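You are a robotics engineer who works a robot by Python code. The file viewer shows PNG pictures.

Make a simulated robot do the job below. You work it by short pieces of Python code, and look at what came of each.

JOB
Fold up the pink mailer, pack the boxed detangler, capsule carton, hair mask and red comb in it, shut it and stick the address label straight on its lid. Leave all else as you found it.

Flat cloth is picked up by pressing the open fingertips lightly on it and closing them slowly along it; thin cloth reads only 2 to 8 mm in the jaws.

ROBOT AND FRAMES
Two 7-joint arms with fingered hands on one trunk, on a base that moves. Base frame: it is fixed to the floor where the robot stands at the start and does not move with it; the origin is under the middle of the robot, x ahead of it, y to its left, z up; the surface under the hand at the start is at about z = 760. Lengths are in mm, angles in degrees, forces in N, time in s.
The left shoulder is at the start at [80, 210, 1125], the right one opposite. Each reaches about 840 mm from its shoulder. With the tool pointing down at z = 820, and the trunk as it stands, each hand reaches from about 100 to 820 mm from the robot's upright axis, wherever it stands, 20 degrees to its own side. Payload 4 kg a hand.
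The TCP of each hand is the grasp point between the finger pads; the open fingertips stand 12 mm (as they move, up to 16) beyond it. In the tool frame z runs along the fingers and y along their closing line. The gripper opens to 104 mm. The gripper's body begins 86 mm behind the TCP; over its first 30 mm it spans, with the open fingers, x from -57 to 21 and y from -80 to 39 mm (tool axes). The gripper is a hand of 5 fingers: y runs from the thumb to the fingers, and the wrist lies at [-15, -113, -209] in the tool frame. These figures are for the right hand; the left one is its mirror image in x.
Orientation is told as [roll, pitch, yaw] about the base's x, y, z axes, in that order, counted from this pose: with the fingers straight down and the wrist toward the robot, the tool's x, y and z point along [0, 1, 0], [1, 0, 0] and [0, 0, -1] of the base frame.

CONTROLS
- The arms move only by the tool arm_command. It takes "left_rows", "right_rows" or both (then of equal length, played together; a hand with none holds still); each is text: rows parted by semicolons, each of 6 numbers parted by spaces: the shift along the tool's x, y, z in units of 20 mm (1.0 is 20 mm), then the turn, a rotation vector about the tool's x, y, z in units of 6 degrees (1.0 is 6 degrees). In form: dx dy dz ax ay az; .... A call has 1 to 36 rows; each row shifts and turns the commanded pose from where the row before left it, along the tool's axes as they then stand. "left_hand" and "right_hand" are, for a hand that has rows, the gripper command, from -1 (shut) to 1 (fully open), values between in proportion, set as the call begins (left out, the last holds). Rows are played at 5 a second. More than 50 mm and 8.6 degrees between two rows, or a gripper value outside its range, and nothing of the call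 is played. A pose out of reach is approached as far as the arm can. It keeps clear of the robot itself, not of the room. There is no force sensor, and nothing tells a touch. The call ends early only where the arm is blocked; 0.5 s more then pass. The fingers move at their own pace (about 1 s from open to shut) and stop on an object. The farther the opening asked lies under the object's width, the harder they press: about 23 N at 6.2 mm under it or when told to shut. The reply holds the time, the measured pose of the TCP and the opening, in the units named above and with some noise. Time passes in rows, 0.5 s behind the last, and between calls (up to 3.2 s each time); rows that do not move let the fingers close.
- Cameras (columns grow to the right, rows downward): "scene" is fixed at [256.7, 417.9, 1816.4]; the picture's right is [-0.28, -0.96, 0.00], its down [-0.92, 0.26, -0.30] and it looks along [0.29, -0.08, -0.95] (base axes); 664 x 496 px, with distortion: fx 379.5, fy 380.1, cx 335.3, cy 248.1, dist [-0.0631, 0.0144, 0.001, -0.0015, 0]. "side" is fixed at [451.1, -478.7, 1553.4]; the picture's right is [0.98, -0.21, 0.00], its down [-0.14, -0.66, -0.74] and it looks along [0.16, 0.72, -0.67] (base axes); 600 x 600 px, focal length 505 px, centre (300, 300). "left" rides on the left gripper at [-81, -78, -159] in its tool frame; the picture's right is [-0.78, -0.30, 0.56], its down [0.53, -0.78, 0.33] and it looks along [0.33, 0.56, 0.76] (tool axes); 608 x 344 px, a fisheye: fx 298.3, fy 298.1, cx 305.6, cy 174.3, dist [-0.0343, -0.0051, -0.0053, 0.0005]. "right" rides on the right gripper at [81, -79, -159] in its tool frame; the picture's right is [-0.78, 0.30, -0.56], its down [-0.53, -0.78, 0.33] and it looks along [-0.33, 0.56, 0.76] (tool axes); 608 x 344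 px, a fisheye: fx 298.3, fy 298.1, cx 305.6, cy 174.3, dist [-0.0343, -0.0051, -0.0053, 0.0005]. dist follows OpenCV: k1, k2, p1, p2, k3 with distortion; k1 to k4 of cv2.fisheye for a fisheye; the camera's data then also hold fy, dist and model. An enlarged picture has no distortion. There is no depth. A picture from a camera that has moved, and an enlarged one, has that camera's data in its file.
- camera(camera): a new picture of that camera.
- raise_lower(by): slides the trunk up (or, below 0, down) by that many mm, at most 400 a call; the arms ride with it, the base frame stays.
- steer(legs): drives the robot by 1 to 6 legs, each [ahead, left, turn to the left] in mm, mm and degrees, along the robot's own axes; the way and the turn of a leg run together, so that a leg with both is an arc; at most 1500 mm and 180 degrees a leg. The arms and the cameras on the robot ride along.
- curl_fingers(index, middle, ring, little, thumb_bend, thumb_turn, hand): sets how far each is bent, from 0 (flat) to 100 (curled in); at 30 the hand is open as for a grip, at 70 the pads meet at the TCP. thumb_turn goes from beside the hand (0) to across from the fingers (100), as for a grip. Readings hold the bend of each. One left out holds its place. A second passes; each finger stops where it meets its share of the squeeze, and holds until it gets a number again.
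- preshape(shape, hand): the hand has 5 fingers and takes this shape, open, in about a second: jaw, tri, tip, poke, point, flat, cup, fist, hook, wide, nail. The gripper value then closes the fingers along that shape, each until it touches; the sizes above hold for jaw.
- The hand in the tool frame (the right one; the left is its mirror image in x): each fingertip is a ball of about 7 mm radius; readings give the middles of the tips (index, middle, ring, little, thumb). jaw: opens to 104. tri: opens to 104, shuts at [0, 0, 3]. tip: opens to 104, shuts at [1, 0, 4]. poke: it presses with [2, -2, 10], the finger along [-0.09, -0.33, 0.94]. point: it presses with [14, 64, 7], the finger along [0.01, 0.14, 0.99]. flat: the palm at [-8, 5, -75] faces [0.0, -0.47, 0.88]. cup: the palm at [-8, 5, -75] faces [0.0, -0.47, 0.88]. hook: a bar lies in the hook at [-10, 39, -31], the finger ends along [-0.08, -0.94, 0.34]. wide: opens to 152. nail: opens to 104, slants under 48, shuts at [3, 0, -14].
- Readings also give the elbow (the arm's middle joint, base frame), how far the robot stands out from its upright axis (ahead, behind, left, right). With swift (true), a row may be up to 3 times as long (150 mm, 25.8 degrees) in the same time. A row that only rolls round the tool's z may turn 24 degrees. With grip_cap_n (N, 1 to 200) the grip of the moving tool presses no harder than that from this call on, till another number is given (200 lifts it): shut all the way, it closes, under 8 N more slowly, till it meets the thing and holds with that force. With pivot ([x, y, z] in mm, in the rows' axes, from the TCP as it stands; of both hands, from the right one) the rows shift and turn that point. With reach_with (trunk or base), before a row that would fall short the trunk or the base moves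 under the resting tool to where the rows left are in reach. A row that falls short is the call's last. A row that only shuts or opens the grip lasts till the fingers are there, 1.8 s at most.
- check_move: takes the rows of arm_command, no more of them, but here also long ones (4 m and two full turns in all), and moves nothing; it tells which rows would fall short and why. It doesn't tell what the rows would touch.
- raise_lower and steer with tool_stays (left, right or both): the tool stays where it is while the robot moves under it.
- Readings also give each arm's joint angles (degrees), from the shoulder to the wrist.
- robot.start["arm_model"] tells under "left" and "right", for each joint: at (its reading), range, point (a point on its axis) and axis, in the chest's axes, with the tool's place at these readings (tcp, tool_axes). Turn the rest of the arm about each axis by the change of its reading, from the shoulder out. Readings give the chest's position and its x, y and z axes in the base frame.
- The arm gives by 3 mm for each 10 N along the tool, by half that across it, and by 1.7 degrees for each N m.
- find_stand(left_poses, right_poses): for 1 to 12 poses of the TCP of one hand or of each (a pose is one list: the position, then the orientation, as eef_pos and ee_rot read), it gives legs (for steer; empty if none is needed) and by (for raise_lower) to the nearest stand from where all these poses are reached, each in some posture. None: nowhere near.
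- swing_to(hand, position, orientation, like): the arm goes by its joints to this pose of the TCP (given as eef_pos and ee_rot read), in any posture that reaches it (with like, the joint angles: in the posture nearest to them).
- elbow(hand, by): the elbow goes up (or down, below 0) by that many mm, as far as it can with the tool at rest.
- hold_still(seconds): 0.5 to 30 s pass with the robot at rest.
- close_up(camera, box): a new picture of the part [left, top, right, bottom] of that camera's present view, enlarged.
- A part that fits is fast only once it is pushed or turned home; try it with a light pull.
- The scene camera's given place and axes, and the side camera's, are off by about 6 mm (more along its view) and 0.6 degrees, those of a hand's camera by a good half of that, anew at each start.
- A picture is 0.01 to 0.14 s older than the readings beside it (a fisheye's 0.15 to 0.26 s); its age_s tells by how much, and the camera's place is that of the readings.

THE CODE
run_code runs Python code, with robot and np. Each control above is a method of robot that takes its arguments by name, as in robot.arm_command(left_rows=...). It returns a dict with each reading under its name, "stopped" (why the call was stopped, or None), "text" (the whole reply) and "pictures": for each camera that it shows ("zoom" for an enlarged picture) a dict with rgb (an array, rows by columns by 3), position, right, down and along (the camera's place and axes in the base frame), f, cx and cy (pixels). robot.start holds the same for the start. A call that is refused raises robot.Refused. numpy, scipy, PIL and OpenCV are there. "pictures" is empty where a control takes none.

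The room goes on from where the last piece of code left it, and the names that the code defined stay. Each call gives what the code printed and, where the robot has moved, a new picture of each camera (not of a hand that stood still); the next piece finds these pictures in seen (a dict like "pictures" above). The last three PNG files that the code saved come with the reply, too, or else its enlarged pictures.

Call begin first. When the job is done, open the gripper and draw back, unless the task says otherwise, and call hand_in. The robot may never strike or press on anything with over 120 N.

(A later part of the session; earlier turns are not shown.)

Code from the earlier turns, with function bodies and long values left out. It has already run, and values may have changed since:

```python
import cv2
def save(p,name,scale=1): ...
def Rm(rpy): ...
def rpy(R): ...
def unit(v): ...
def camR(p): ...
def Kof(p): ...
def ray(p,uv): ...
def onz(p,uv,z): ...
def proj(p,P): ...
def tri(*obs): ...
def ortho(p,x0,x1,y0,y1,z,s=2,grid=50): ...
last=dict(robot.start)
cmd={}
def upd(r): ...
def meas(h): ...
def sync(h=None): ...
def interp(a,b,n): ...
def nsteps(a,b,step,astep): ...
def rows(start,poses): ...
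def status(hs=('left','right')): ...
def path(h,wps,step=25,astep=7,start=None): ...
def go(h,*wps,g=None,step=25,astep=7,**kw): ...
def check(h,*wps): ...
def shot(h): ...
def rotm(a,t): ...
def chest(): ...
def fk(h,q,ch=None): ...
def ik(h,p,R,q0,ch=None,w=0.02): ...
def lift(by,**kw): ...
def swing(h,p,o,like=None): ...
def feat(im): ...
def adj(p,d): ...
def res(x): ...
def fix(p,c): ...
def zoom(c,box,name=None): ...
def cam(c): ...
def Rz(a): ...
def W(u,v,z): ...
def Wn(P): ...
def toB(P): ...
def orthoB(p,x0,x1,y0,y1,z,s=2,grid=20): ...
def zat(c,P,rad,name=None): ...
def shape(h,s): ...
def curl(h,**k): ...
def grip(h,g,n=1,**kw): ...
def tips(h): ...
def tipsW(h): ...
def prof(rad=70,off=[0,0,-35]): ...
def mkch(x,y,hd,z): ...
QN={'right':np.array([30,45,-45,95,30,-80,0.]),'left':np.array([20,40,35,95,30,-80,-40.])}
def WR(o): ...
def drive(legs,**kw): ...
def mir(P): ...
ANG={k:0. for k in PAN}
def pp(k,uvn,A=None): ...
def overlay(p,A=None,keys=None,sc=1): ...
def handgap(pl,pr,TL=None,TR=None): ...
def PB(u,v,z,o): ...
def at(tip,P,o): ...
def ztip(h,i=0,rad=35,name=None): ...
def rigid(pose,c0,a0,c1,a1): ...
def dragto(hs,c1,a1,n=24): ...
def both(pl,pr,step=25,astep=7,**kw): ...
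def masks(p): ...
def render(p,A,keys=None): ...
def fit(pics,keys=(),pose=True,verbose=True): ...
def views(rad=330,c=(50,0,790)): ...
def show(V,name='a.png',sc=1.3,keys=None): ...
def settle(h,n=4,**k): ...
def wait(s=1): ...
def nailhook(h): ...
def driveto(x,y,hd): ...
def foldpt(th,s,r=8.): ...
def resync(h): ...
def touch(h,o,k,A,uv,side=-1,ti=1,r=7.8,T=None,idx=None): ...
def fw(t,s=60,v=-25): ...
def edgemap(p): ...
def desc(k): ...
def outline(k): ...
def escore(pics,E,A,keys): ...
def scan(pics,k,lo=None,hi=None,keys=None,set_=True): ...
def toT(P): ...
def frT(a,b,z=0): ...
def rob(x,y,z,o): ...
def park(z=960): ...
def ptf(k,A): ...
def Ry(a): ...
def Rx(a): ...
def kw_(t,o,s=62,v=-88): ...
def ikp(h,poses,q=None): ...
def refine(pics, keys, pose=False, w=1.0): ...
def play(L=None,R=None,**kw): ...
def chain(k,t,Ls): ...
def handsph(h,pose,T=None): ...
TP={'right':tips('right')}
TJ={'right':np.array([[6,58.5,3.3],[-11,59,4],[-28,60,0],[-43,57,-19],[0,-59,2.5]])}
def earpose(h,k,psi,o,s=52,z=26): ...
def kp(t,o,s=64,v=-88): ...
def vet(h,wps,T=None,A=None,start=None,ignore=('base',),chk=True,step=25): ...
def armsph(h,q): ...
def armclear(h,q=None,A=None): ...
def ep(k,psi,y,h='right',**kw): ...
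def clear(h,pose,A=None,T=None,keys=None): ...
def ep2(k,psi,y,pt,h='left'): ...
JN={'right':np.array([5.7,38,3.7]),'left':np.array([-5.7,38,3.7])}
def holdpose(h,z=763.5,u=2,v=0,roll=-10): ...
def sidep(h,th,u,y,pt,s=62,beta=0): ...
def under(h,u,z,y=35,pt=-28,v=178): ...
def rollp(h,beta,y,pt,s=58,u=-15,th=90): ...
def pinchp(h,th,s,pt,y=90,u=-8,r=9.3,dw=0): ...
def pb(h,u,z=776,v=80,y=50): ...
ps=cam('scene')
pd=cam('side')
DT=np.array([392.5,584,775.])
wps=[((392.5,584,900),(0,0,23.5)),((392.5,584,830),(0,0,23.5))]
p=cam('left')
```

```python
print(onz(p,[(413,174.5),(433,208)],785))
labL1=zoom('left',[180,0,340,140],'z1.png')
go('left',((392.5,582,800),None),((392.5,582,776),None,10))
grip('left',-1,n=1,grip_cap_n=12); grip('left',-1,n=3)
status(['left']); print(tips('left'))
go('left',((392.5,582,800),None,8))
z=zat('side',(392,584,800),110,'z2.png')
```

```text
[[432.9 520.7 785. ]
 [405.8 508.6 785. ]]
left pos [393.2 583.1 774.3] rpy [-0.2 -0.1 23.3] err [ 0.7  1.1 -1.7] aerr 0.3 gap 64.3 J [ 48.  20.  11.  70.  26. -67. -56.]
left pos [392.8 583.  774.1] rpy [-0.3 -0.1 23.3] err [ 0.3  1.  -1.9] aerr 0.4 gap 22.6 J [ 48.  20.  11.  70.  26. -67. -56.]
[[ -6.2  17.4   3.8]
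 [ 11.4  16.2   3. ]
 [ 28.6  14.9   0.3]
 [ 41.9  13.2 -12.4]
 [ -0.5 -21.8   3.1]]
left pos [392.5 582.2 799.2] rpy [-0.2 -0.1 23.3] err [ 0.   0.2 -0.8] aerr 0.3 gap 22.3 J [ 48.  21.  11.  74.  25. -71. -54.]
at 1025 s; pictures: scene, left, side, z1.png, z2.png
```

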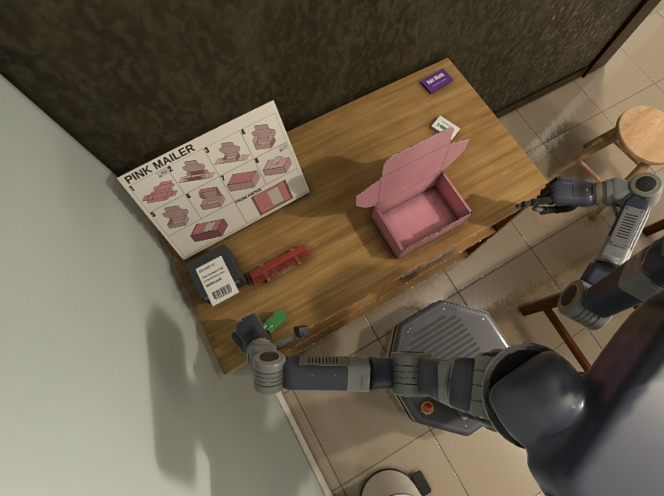

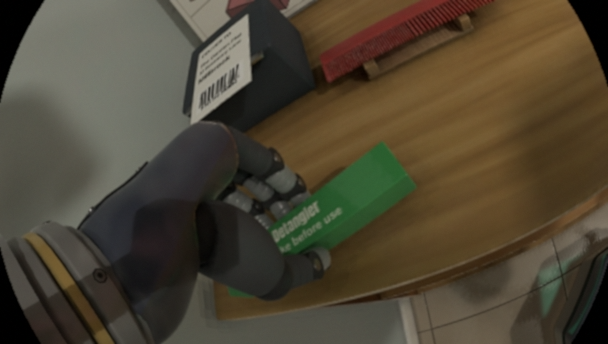

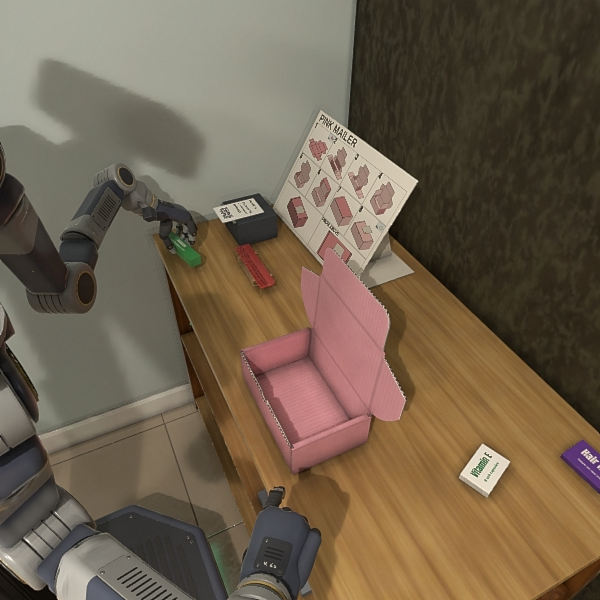

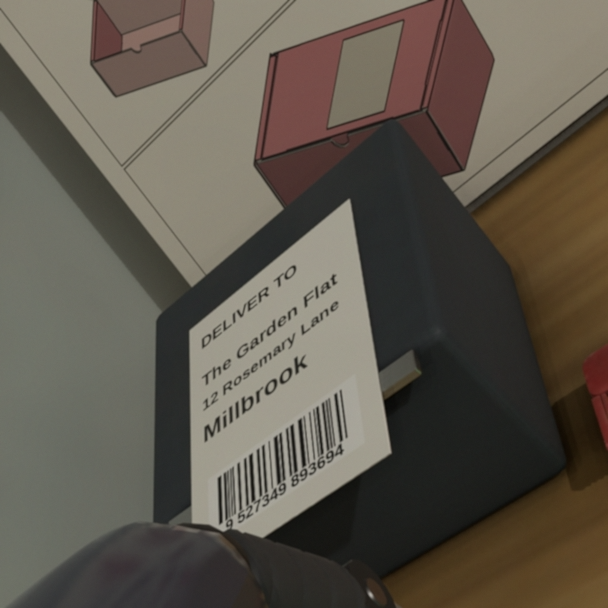

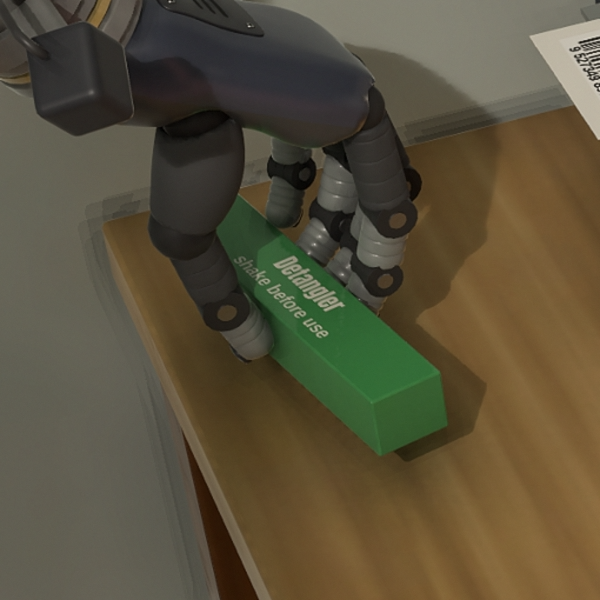

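```python
go('left',((400,560,880),None,15))
a1=zat('side',(400,560,880),110,'z1.png'); a2=zoom('left',[200,110,440,330],'z2.png'); a3=zat('scene',(400,560,880),110,'z3.png')
```

```text
left pos [400.1 561.9 879.7] rpy [-0.2 -0.2 23.3] err [ 0.1  1.9 -0.3] aerr 0.3 gap 22.3 J [ 46.  22.  10.  89.  23. -84. -44.]
at 1027 s; pictures: scene, left, side, z1.png, z2.png, z3.png
```

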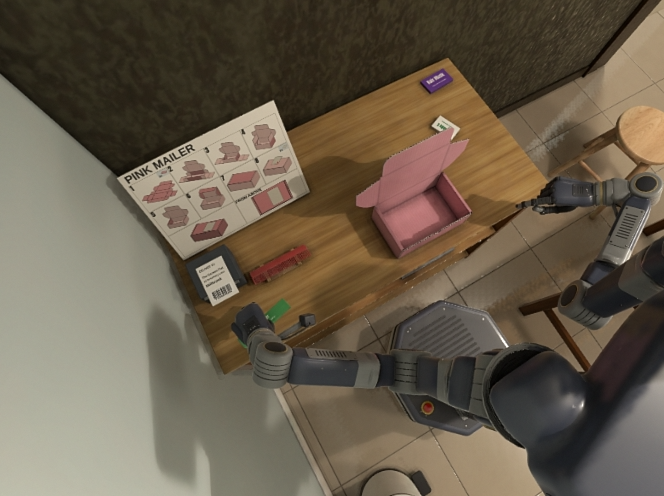

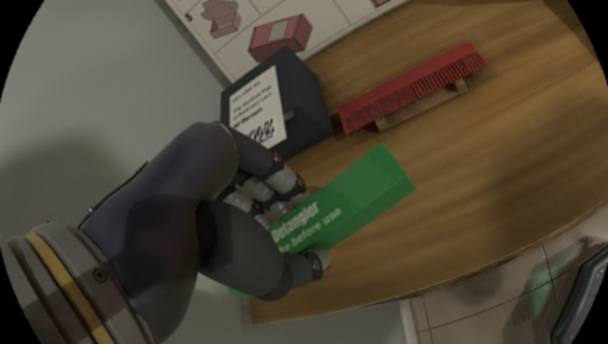

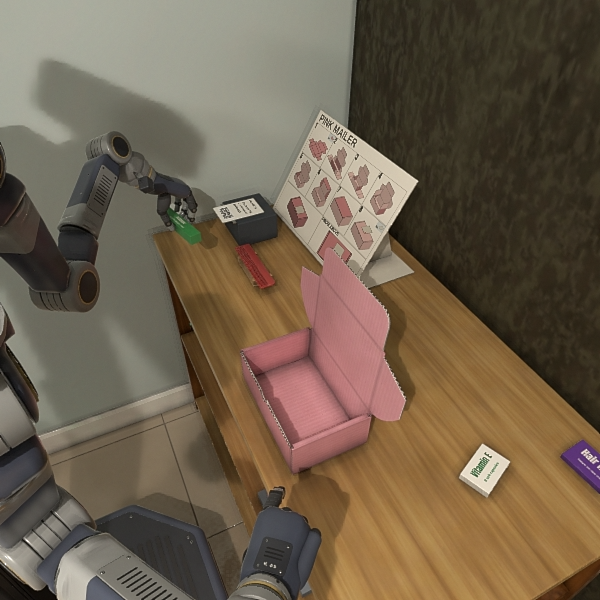

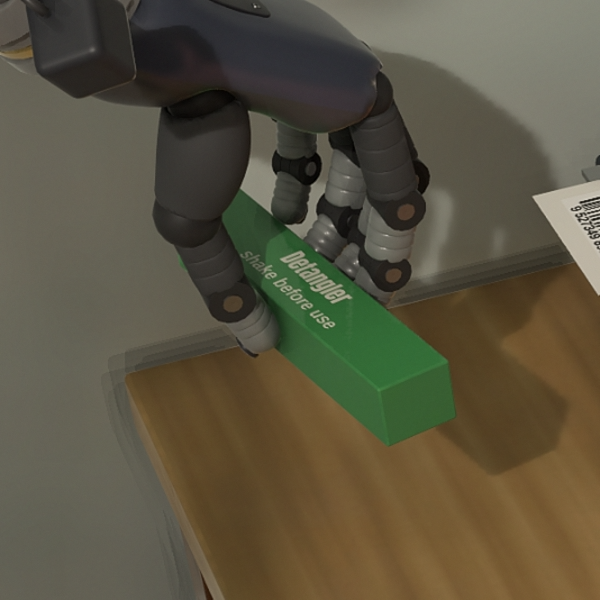

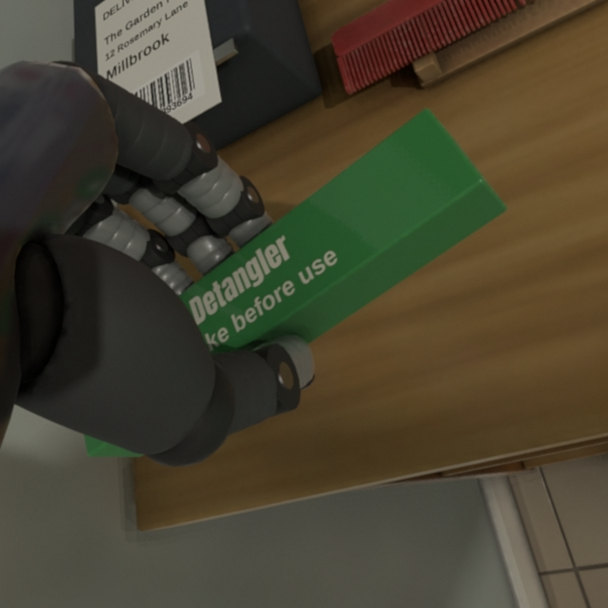

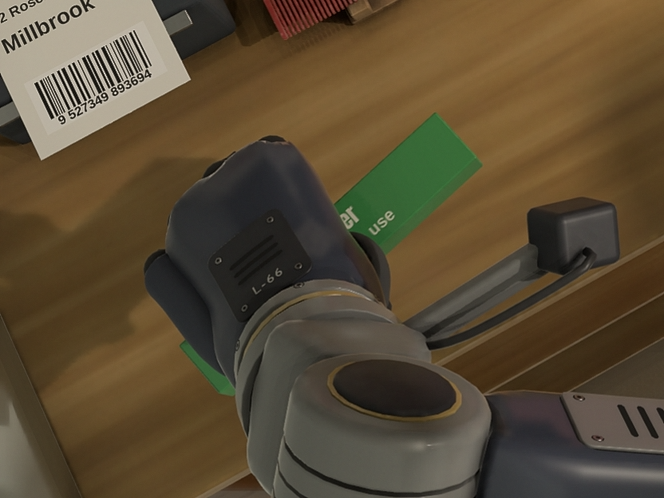

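```python
def inT(h,P):
    p,R=meas(h);return (np.array(P)-p)@R
for o in [((a1,(380,390)),(a2,(482,180)),(a3,(471,155))),((a1,(448,360)),(a2,(428,110)),(a3,(436,113))),((a1,(389,446)),(a2,(506,208)),(a3,(482,165))),((a2,(88,456)),(a3,(219,393)))]:
    X,e=tri(*o);print(X,e,inT('left',X))
wps=[PB(-10,200,930,(0,0,-4)),PB(5,0,900,(0,0,-4)),PB(12,0,800,(0,0,-4)),PB(12,0,779,(0,0,-4))]
vet('left',wps); ikp('left',wps)
print(W(0,0,779))
```

```text
[422.7 492.2 886.4] [0.5, 1.7, 1.4] [-73.   -6.7  -6.4]
[445.6 503.5 887.1] [1.2, 1.1, 0.7] [-71.7  18.7  -7.1]
[422.  491.2 864. ] [0.8, 0.9, 0.9] [-73.5  -8.   15.9]
[354.3 620.7 885.5] [0.2, 0.2] [ 72.1 -18.7  -6.1]
left 29 rows {'table': (7.4, 28, None)} hands 113
every row is in reach
   [ 13.  12. -14. 113.   5. -87.  -3.] 0.0
   [-14.  22. -26.  95. -11. -84.  33.] 0.0
   [-13.  16. -27.  81. -14. -65.  38.] 0.0
   [-13.  15. -27.  78. -15. -61.  39.] 0.0
[587.2  73.1 779. ]
at 1027 s; pictures: scene, side
```

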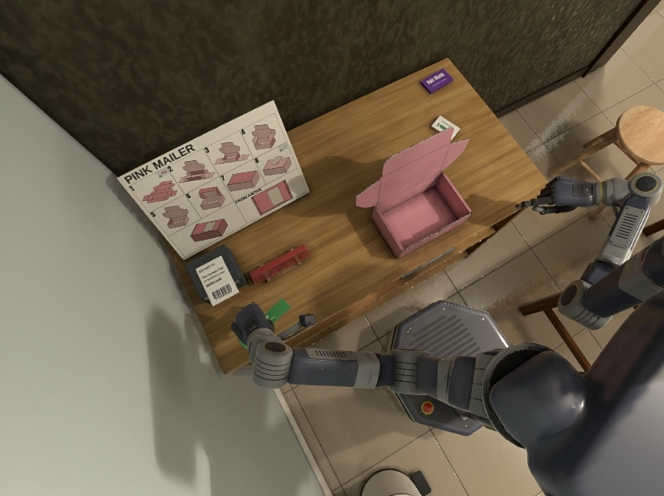

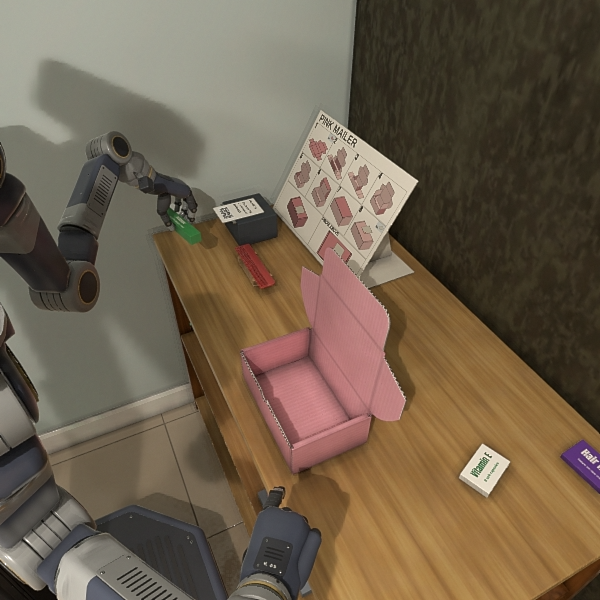

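```python
wps=[PB(-20,220,910,(0,0,0)),PB(5,0,895,(0,0,-4.7)),PB(14,0,800,(0,0,-4.7))+(15,),PB(14,0,778.5,(0,0,-4.7))+(6,)]
go('left',*wps)
grip('left',-0.15,n=4)
print(tips('left'),clear('left',cmd['left']))
z=zat('side',W(0,0,790),150,'z1.png')
go('left',PB(12,0,830,(0,0,-4.7))+(12,))
z=zat('side',W(0,0,790),150,'z2.png')
TC={'right':np.array([[6,7,4],[-11,7,4],[-27,8,0],[-42,10,-12],[0,-8,3.]])};TC['left']=TC['right']*[-1,1,1]
for pit in(-10,-20,-25):
    for u in(-20,30): print(pit,u,clear('left',PB(u,-5,778,(0,pit,0)),T=TC['left']))
```

```text
left pos [601.1  76.  778.3] rpy [-0.1  0.1  8.1] err [ 0.3 -0.2 -0.2] aerr 0.1 gap 20.0 J [-10.  16. -30.  78. -14. -61.  39.]
[[ -6.3  30.2   3.9]
 [ 11.7  30.5   3.3]
 [ 28.3  30.1  -0.9]
 [ 42.6  32.2 -11.3]
 [ -0.4 -29.9   3.1]] {'table': 7.4, 'base': (5.8, 69), 'K': (-0.1, 37), 'lid': (9.2, 36)}
left pos [598.4  75.  830.1] rpy [-0.1  0.   8. ] err [-0.5 -0.7  0.1] aerr 0.2 gap 43.7 J [-10.  18. -30.  86. -12. -70.  36.]
-10 -20 {'table': 5.7, 'base': (4.1, 69), 'F': (-0.9, 63)}
-10 30 {'table': 5.7, 'base': (4.1, 69), 'K': (8.7, 37)}
-20 -20 {'table': 4.4, 'base': (2.8, 69), 'F': (-10.8, 63)}
-20 30 {'table': 4.4, 'base': (2.8, 69), 'F': (9.2, 0)}
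-25 -20 {'table': 3.9, 'base': (2.3, 69), 'F': (-14.4, 63)}
-25 30 {'table': 3.9, 'base': (2.3, 69), 'F': (1.2, 0)}
at 1037 s; pictures: scene, left, side, z1.png, z2.png
```

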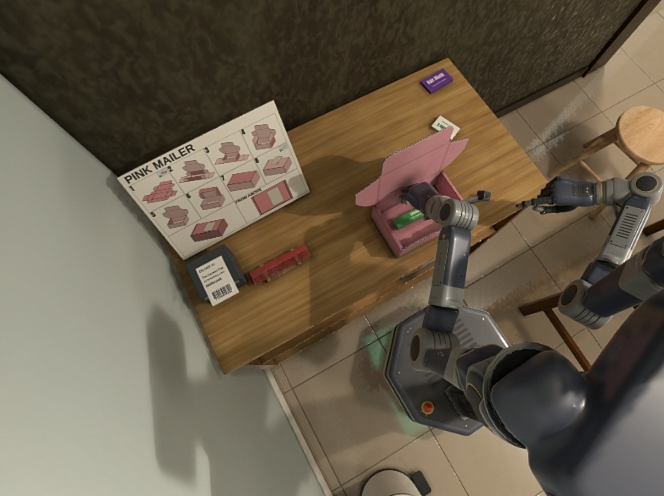

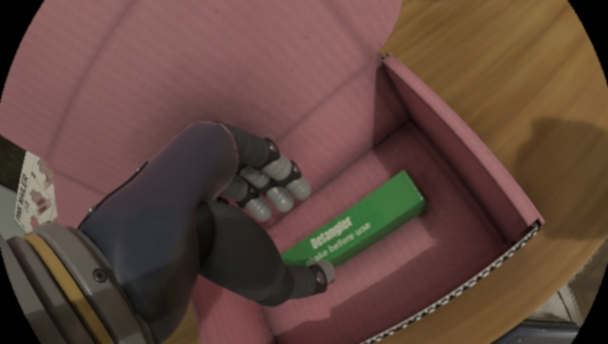

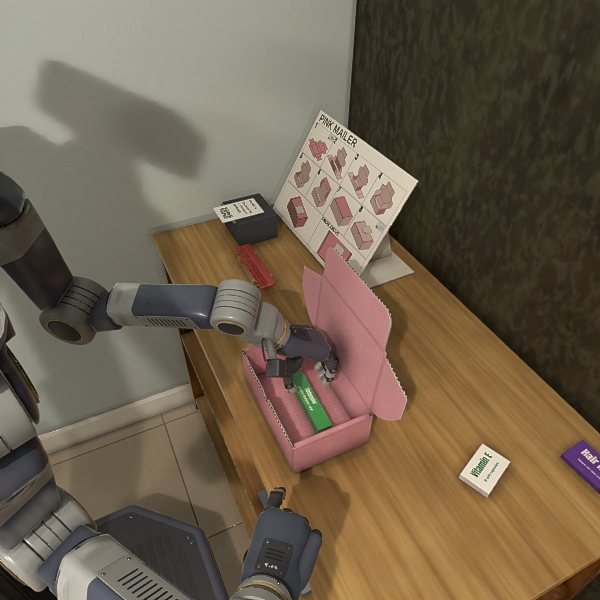

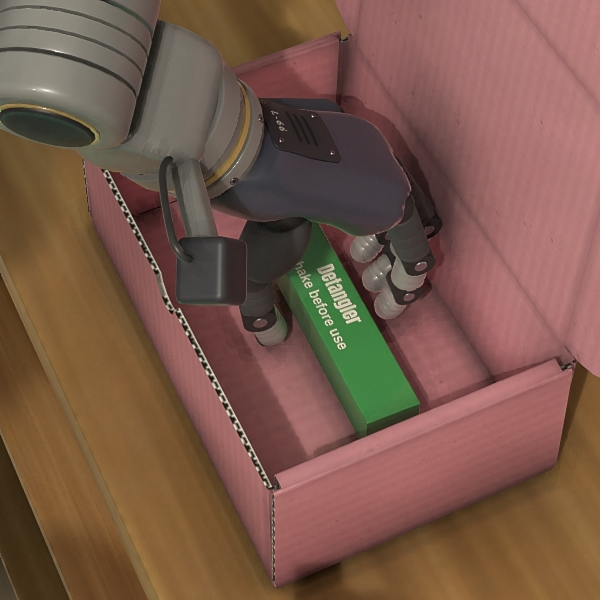

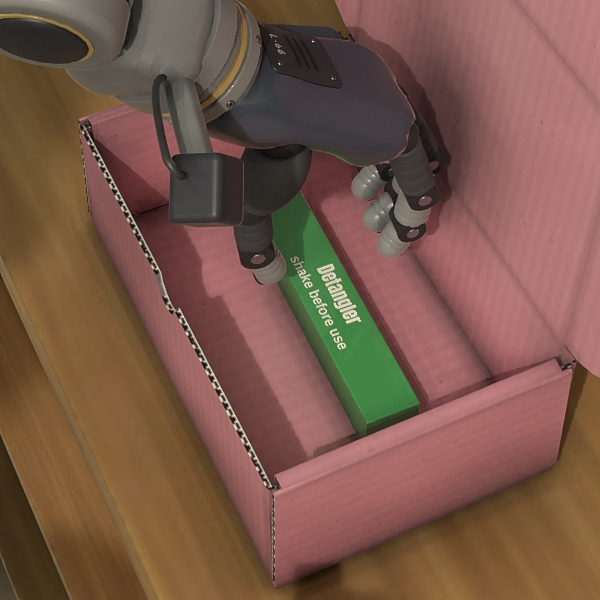

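```python
go('left',PB(-5,-5,850,(0,0,0)),g=-1,grip_cap_n=12); grip('left',-1,n=2)
print(tips('left'))
def reachu(h,pose,ztop):
    c,r=handsph(h,pose);c=toB(c);dz=np.maximum(c[:,2]-ztop,0);m=dz<r
    return round(float((c[m,0]+np.sqrt(r[m]**2-dz[m]**2)).max()),1)
for u,pit in((-22,3),(-24,5),(20,-10),(25,-12)):
    P=PB(u,-5,778,(0,pit,0));print(u,pit,reachu('left',P,784),clear('left',P))
```

```text
left pos [585.2  65.6 849.6] rpy [ 0.   0.2 12.8] err [ 1.8 -1.5 -0.4] aerr 0.2 gap 19.6 J [-13.  18. -30.  90. -16. -77.  43.]
[[ -5.4   2.3   3.8]
 [ 11.3   4.7   3.6]
 [ 27.8   5.    0.1]
 [ 42.8   5.7 -12. ]
 [  0.1  -7.    2.9]]
-22 3 3.8 {'table': 7.1, 'base': (5.5, 33)}
-24 5 2.0 {'table': 7.0, 'base': (5.4, 42)}
20 -10 43.3 {'table': 5.9, 'base': (4.3, 69)}
25 -12 47.7 {'table': 5.7, 'base': (4.1, 69)}
at 1039 s; pictures: scene, left, side
```

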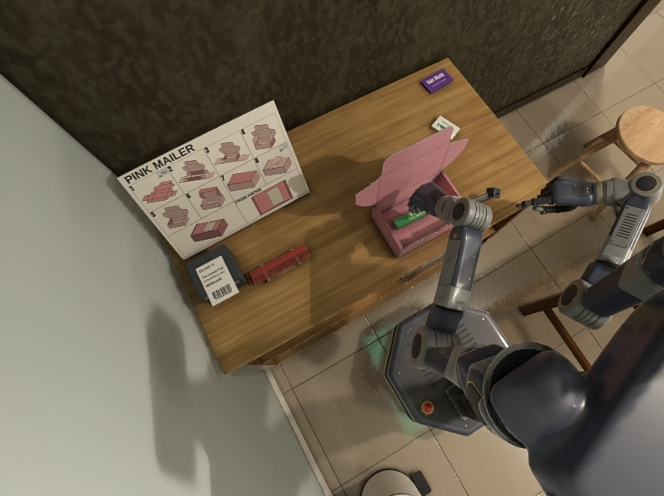

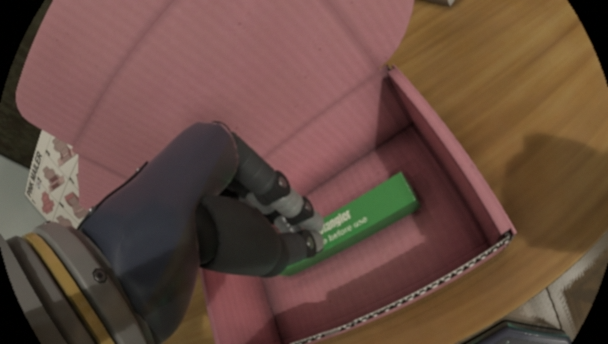

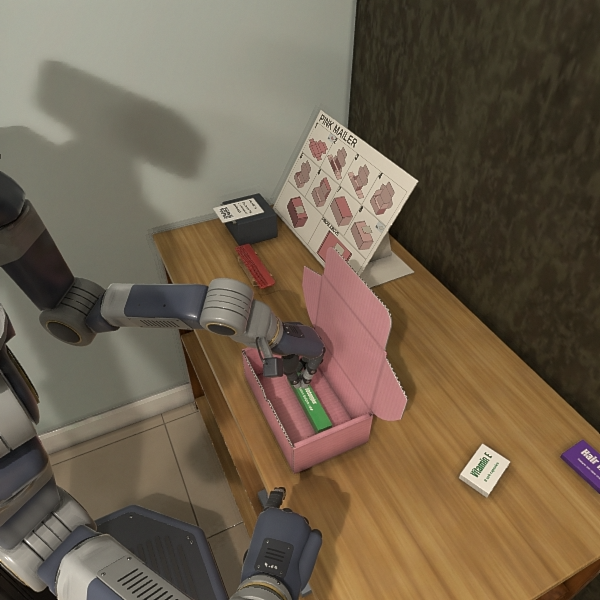

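```python
wps=[PB(-27,-10,830,(0,5,0)),PB(-27,-10,779,(0,5,0))+(12,),PB(-5,-10,779,(0,-3,0))+(7,),PB(18,-10,779,(0,-10,0))+(7,)]
vet('left',wps)
go('left',*wps)
z=zat('side',W(0,0,790),150,'z1.png')
go('left',PB(5,-10,790,(0,-8,0)),PB(-5,0,870,(0,-5,0)))
z=zat('side',W(0,0,790),150,'z2.png')
def drawbox(p,name,pts=None):
    im=p['rgb'].copy()
    for P in pts:
        cv2.polylines(im,[proj(p,P).round().astype(np.int32)],True,(0,255,255),1)
    save(im,name)
print(toB(onz(z,[(350,200)],784)))
```

```text
left 15 rows {'table': (6.9, 14, None), 'F': (10.0, 6, 64)} hands 87
every row is in reach
left pos [607.1  66.4 777.5] rpy [ 0.1 -9.7 12.8] err [ 0.2 -0.9 -1.5] aerr 0.3 gap 0.0 J [-14.  12. -31.  77. -30. -56.  55.]
left pos [583.   70.9 869.7] rpy [ 0.3 -4.9 12.8] err [ 0.7 -1.  -0.3] aerr 0.3 gap 0.0 J [-14.  15. -30.  95. -21. -76.  42.]
[ 51.9  52.  784. ]
at 1044 s; pictures: scene, left, side, z1.png, z2.png
```

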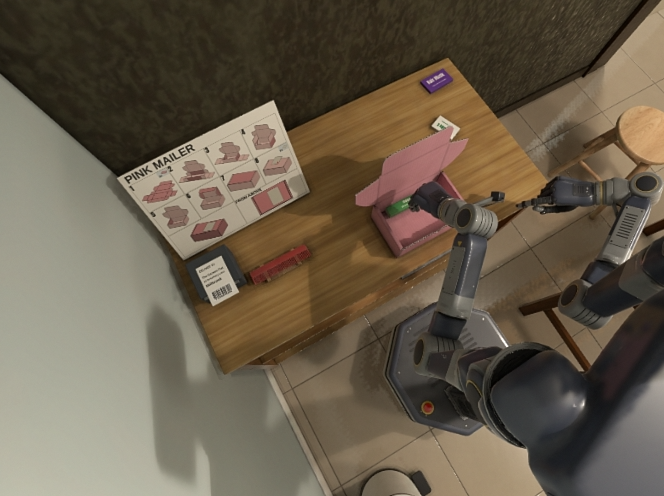

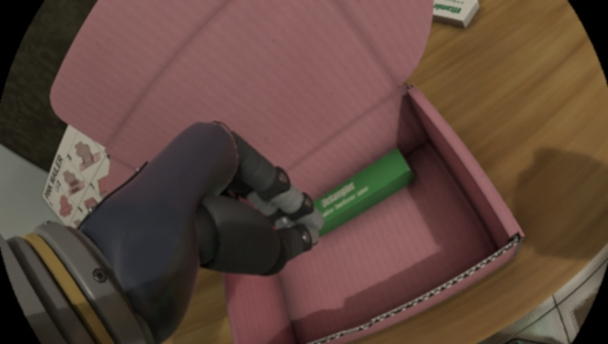

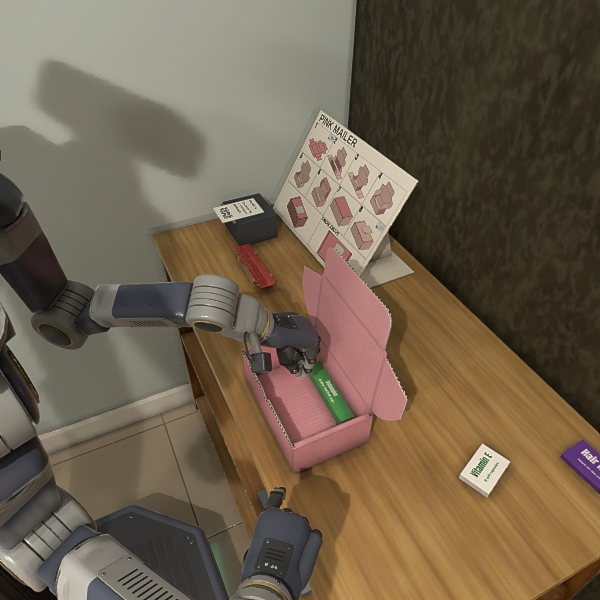

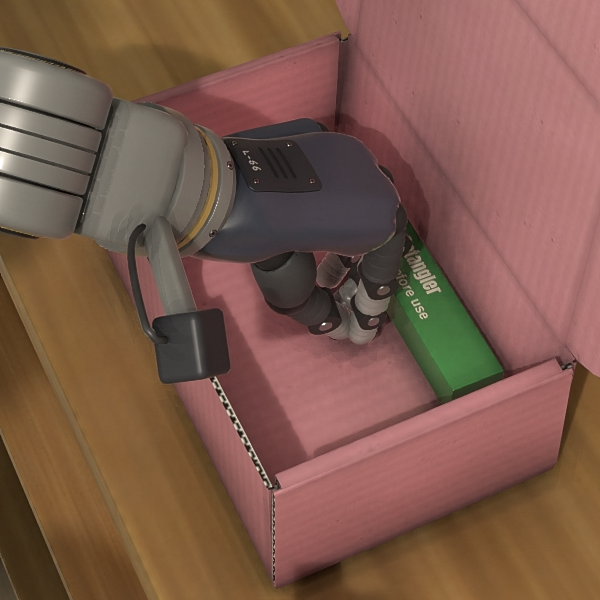

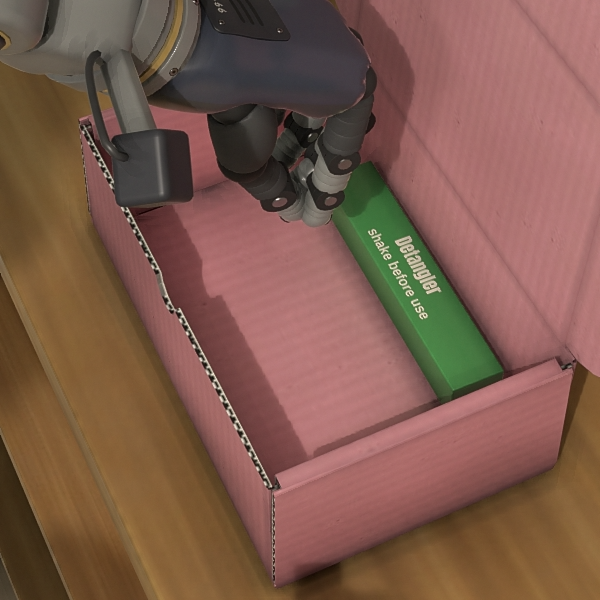

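```python
print(toB(onz(z,[(371,161),(503,372),(452,393)],784)))
go('left',PB(-40,100,920,(0,-5,0)),PB(-70,300,930,(0,-5,5)),g=0.3)
b1=zat('side',(860,-115,775),80,'z1.png'); b2=zat('scene',(860,-115,775),110,'z2.png'); b3=zat('scene',(1045,-155,775),110,'z3.png'); b4=zat('side',(1020,-155,775),80)
```

```text
[[ 73.9  71.1 784. ]
 [ 71.1 -73.9 784. ]
 [ 43.2 -73.8 784. ]]
left pos [452.3 352.3 930. ] rpy [ 0.  -5.  17.8] err [0.  2.3 0. ] aerr 0.0 gap 66.4 J [ 20.  -2.   4. 123.  14. -81. -18.]
at 1047 s; pictures: scene, left, side, z1.png, z2.png, z3.png
```

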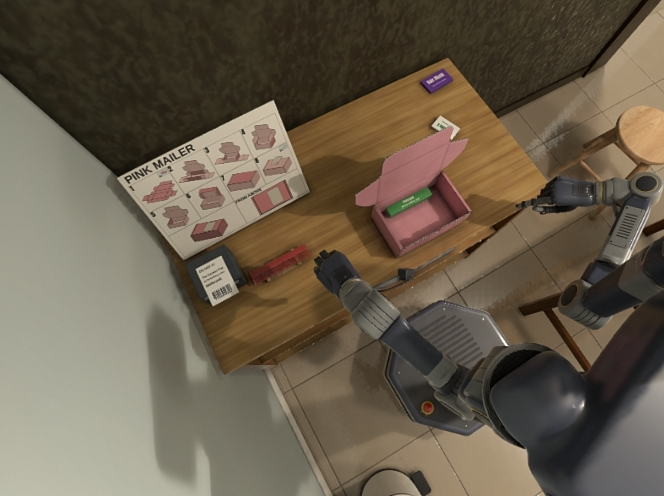

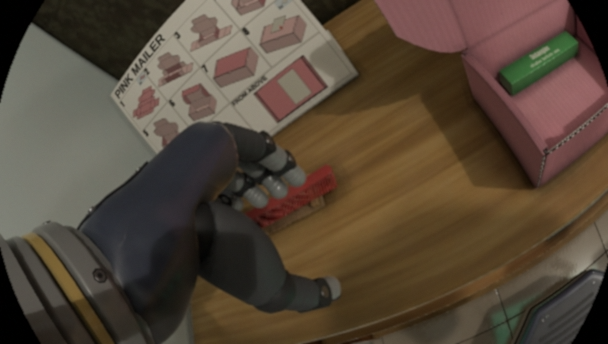

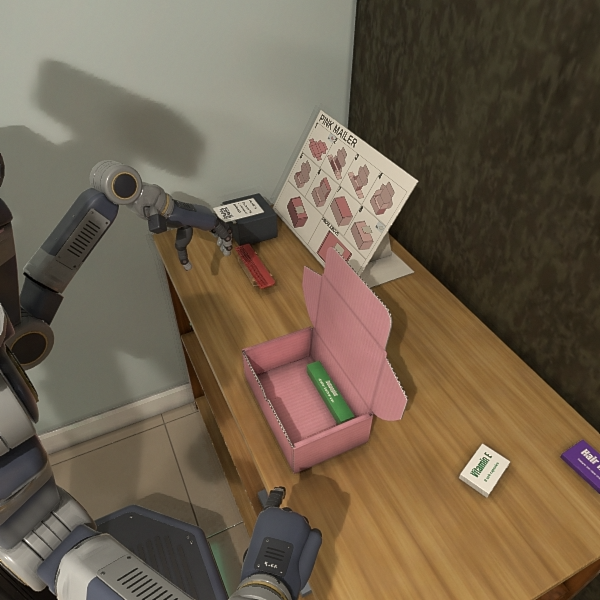

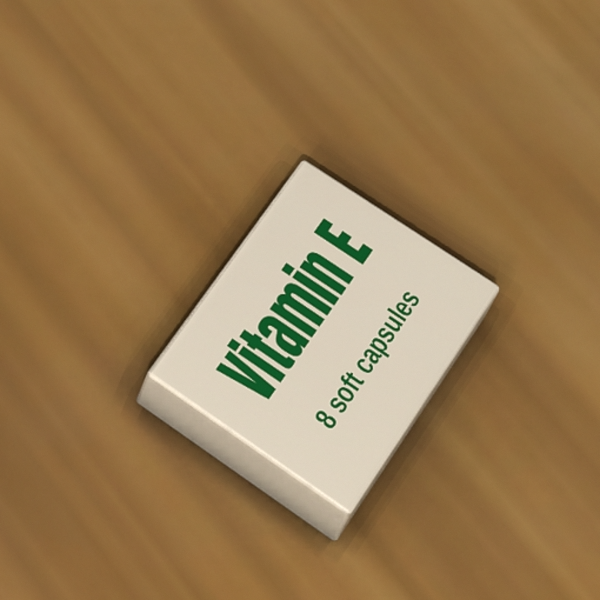

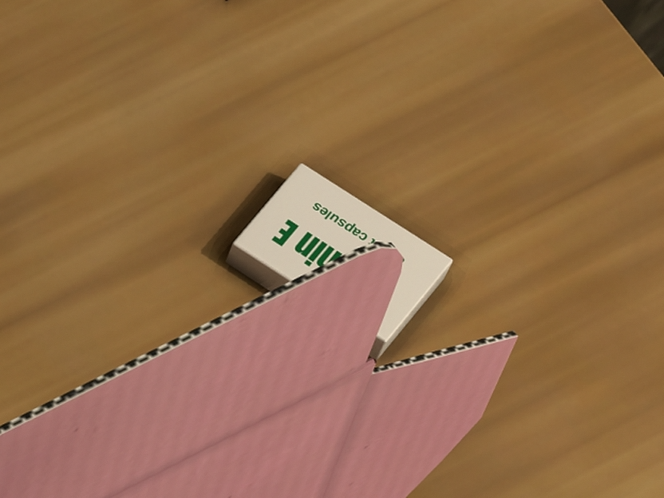

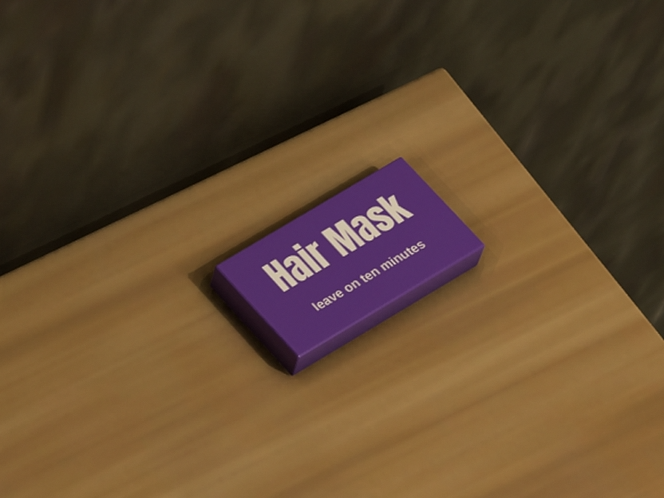

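```python
for o in [((b1,(303,158)),(b2,(233,243))),((b1,(500,288)),(b2,(302,163))),((b1,(349,515)),(b2,(453,260)))]:
    print(tri(*o))
VE=onz(b1,[(303,158),(500,288),(349,515),(149,372)],778);print(VE,VE.mean(0),np.linalg.norm(VE-np.roll(VE,1,0),axis=1))
print(onz(b1,[(337,542),(137,401)],760))
d=VE[0]+VE[1]-VE[2]-VE[3];print('long dir',np.degrees(np.arctan2(d[1],d[0])))
HM=onz(b3,[(216,265),(402,156),(484,244),(298,357)],778);print(HM,HM.mean(0),np.linalg.norm(HM-np.roll(HM,1,0),axis=1))
print(onz(b3,[(293,375),(478,262)],760))
d=HM[0]+HM[3]-HM[1]-HM[2];print('long dir',np.degrees(np.arctan2(d[1],d[0])))
save(b4,'z1.png')
print(toT(HM))
```

```text
(array([879.3, -77.8, 772.9]), [0.4, 0.4])
(array([ 909.1, -120.5,  772.5]), [0.5, 0.5])
(array([ 845.7, -165. ,  772.2]), [0.4, 0.4])
[[ 877.   -80.3  778. ]
 [ 906.5 -122.9  778. ]
 [ 843.3 -167.2  778. ]
 [ 814.3 -124.8  778. ]] [ 860.3 -123.8  778. ] [77.  51.8 77.2 51.3]
[[ 846.3 -165.4  760. ]
 [ 816.4 -122.9  760. ]]
long dir 35.19471501255545
[[1053.  -104.3  778. ]
 [1083.8 -198.4  778. ]
 [1031.9 -215.   778. ]
 [1000.2 -121.   778. ]] [1042.2 -159.7  778. ] [55.4 99.  54.5 99.2]
[[1005.2 -125.2  760. ]
 [1037.4 -220.2  760. ]]
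long dir 108.34093524655665
Traceback (most recent call last):
  File "code97", line 10, in <module>
    print(toT(HM))
          ~~~^^^^
  File "code38", line 4, in toT
    def toT(P): d=np.asarray(P,float)-E0;return np.array([d@nT,d@tT,d[2]])
                                                ~~~~~~~~^^^^^^^^^^^^^^^^^^
ValueError: setting an array element with a sequence. The requested array has an inhomogeneous shape after 1 dimensions. The detected shape was (3,) + inhomogeneous part.
at 1047 s; pictures: z1.png
```

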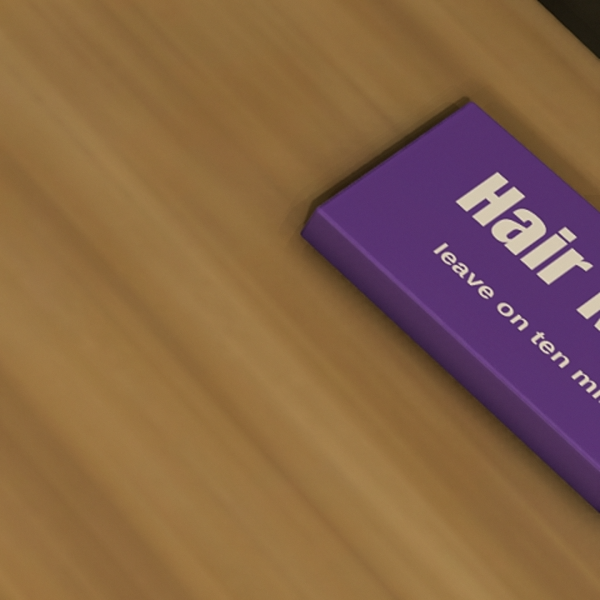

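```python
VEc=np.array([862.7,-121.5,772.5]);HMc=np.array([1047.5,-163.5,772])
print(last['chest position'],last['robot x, y, heading'],last['stands out'],toT(VEc),toT(HMc),toT(np.r_[last['robot x, y, heading'][:2],0]))
print(robot.find_stand(right_poses=[[*VEc,0,0,-54.8],[862,-121,850,0,0,-54.8]])['text'])
print(robot.find_stand(right_poses=[[*VEc,0,0,35.2]])['text'])
print(robot.find_stand(right_poses=[[*HMc,0,0,18.3],[1040,-163,830,0,0,18.3]])['text'])
ikp('right',[(np.array([800,-200,900.]),Rm((0,0,-20))),(VEc+[0,0,80],Rm((0,0,-54.8))),(VEc,Rm((0,0,-54.8)))])
def Tg(h,gap):
    y=gap/2+7;T=np.array([[6,y,3.7],[-11,y,3.5],[-28,y,0],[-43,y,-13],[0,-y,3]],float)
    if h=='left':T[:,0]*=-1
    return T
for u in(-8,-3,2):
  for gap in(52,62):
    print(u,gap,clear('right',PB(u,45,775,(0,0,0)),T=Tg('right',gap)))
print(clear('right',(VEc,Rm((0,0,-54.8))),T=Tg('right',70)))
```

```text
[127.0, -32.0, 1253.6] [127.4, -33.8, 14.5] [479.0, 270.0, 355.0, 469.0] [340.1 182.8 772.5] [510.9 100.6 772. ] [-357.1  432.4    0. ]
legs: [[75.0, 0.0, 0.0], [0.0, 0.0, 15.0]]
by: -100.0
legs: [[75.0, 0.0, 0.0]]
by: -100.0
legs: [[375.0, -750.0, 0.0], [0.0, 0.0, 60.0]]
by: -100.0
   [ 21.  36. -19.  73.  -8. -76.  32.] 0.0
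   [ -2.  65. -23.  13. -17. -71.  87.] 0.1
   [ -3.  61. -24.   4. -19. -57.  94.] 16.3
-8 52 {'table': 4.0, 'base': (2.4, 69), 'F': (9.7, 64)}
-8 62 {'table': 4.0, 'base': (2.4, 69), 'F': (7.8, 64)}
-3 52 {'table': 4.0, 'base': (2.4, 69)}
-3 62 {'table': 4.0, 'base': (2.4, 69)}
2 52 {'table': 4.0, 'base': (2.4, 69), 'K': (11.6, 37)}
2 62 {'table': 4.0, 'base': (2.4, 69), 'K': (8.9, 37)}
{'table': 1.5}
at 1047 s; pictures: scene, side
```

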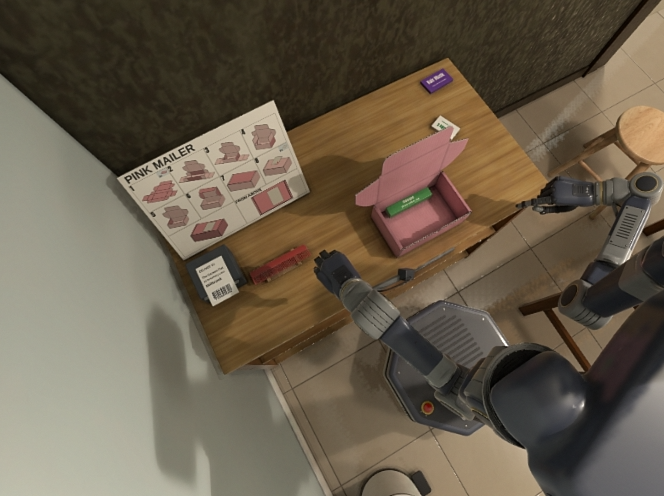

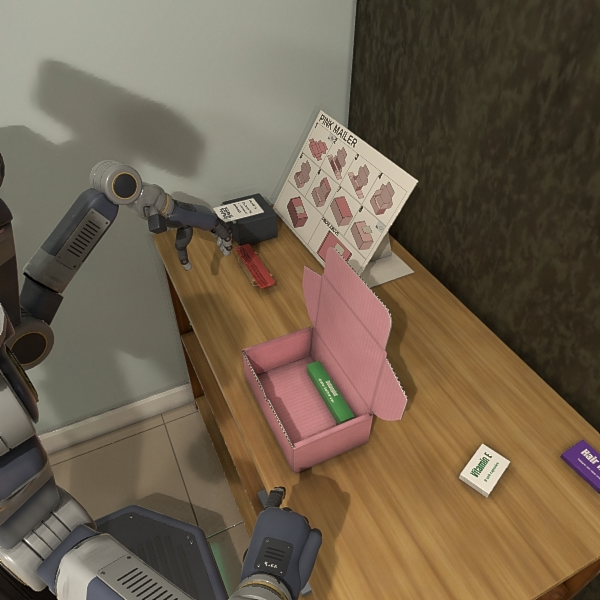

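```python
def stand(a,b,hd,z): 
    P=frT(a,b,z);return (P,Rz(hd))
def trys(h,ch,poses,q0=None):
    q=np.array(QN[h] if isinstance(QN,dict) else QN,float) if q0 is None else q0
    for p,R in poses:
        q,e=ik(h,np.array(p,float),Rm(R) if np.shape(R)==(3,) else R,q,ch);pts=fk(h,q,ch)[2]
        print('   ',q.round(),round(e,1),'elbow',pts[3].round(),toT(pts[3]).round())
print(QN)
for s in[(-320,330,28,1130),(-320,330,35,1100),(-315,250,33,1100),(-315,380,35,1100)]:
    print(s,frT(*s[:2]));ch=stand(*s)
    trys('right',ch,[(VEc+[0,0,60],(0,0,-54.8)),(VEc,(0,0,-54.8)),(HMc,(0,0,18.3)),(HMc,(0,-10,18.3)),PB(-3,45,775,(0,0,0)),PB(-3,45,880,(0,0,0))])
```

```text
{'right': array([ 30.,  45., -45.,  95.,  30., -80.,   0.]), 'left': array([ 20.,  40.,  35.,  95.,  30., -80., -40.])}
(-320, 330, 28, 1130) [ 186.4 -125.4    0. ]
    [  18.   55.  -39.   60.   -7. -108.   88.] 0.0 elbow [ 590. -245.  945.] [ 46. 124. 945.]
    [  17.   51.  -40.   55.   -8. -100.   92.] 0.0 elbow [ 575. -246.  928.] [ 32. 126. 928.]
    [ 22.  73. -13.   4.  24. -39. -17.] 9.4 elbow [ 635. -252. 1026.] [  89.  106. 1026.]
    [ 25.  64. -13.  19.  25. -37. -19.] 0.0 elbow [ 615. -266.  980.] [ 66.  98. 980.]
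    [-18.  27. -36.  90. -18. -97.  63.] 0.0 elbow [ 450. -195.  856.] [-79. 203. 856.]
    [ -24.   39.  -28.   96.  -17. -113.   55.] 0.0 elbow [ 469. -144.  885.] [-48. 248. 885.]
(-320, 330, 35, 1100) [ 186.4 -125.4    0. ]
    [  22.   51.  -27.   69.  -18. -113.   78.] 0.0 elbow [ 590. -214.  897.] [ 53. 153. 897.]
    [  23.   45.  -28.   66.  -18. -106.   82.] 0.0 elbow [ 570. -219.  877.] [ 33. 153. 877.]
    [ 33.  69. -10.  18.  19. -51. -17.] 0.1 elbow [ 645. -245.  976.] [101. 111. 976.]
    [ 35.  58.  -9.  36.  20. -47. -18.] 0.0 elbow [ 615. -255.  923.] [ 68. 108. 923.]
    [ -13.   25.  -33.   98.  -21. -104.   59.] 0.0 elbow [ 455. -176.  822.] [-70. 221. 822.]
    [ -44.   37.    6.  103.  -39. -113.   36.] 0.0 elbow [402. -92. 849.] [-102.  314.  849.]
(-315, 250, 33, 1100) [ 209.1 -202.2    0. ]
    [   4.   54.  -16.   60.  -27. -113.   83.] 0.0 elbow [ 594. -228.  909.] [ 55. 139. 909.]
    [   3.   49.  -16.   56.  -26. -106.   87.] 0.0 elbow [ 578. -235.  889.] [ 38. 135. 889.]
    [ 21.  67.  -5.  22.   8. -53.  -6.] 0.0 elbow [ 653. -285.  964.] [ 99.  71. 964.]
    [ 22.  56.  -4.  39.   8. -48.  -7.] 0.0 elbow [ 623. -295.  915.] [ 67.  68. 915.]
    [ -31.   37.  -23.   79.  -22. -100.   65.] 0.0 elbow [ 467. -192.  848.] [-61. 202. 848.]
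    [ -37.   47.  -14.   84.  -26. -113.   54.] 0.0 elbow [ 465. -143.  883.] [-52. 251. 883.]
(-315, 380, 35, 1100) [180.1 -75.5   0. ]
    [  33.   50.  -34.   74.  -12. -112.   76.] 0.0 elbow [ 586. -209.  896.] [ 51. 160. 896.]
    [  34.   44.  -36.   70.  -13. -105.   80.] 0.0 elbow [ 564. -211.  875.] [ 29. 162. 875.]
    [ 37.  72. -12.  13.  25. -50. -23.] 0.1 elbow [ 644. -220.  988.] [105. 136. 988.]
    [ 40.  59. -11.  32.  27. -47. -25.] 0.0 elbow [ 612. -230.  931.] [ 72. 133. 931.]
    [  -3.   18.  -38.  108.  -22. -103.   54.] 0.0 elbow [ 434. -166.  810.] [-88. 235. 810.]
    [ -48.   32.   16.  113.  -42. -113.   27.] 0.1 elbow [377. -60. 836.] [-119.  351.  836.]
at 1047 s; pictures: none, as the robot has not moved
```

```python
go('right',((500,-290,900),(0,-10,20)))
shape('right','jaw')
P=frT(-322,325)
driveto(P[0],P[1],32)
lift(-120,tool_stays='both')
status(); print(toT(np.r_[last['robot x, y, heading'][:2],0]),last['left_elbow'],last['right_elbow'])
```

```text
right pos [ 500.9 -290.5  902.2] rpy [ 0.  -9.9 19.7] err [ 0.9 -0.5  2.2] aerr 0.3 gap 0.1 J [ 79. -16. -11. 125.  42. -92. -66.]
None [183.7, -125.6, 31.9] [479.0, 270.0, 354.0, 422.0]
None [184.3, -127.3, 1134.2]
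left pos [381.8 335.5 930.5] rpy [ 0.  -5.1 35.2] err [0. 0. 0.] aerr 0.0 gap 66.4 J [  21.   24.    4.  130.   14. -113.  -11.]
right pos [ 617.7 -261.   901.9] rpy [  0.  -10.   37.1] err [0. 0. 0.] aerr 0.0 gap 100.9 J [  78.    7.  -13.  137.   50. -113.  -36.]
[-322.7  330.4    0. ] [203.5, 175.9, 850.2] [370.7, -282.6, 833.3]
at 1055 s; pictures: scene, right, left, side
```

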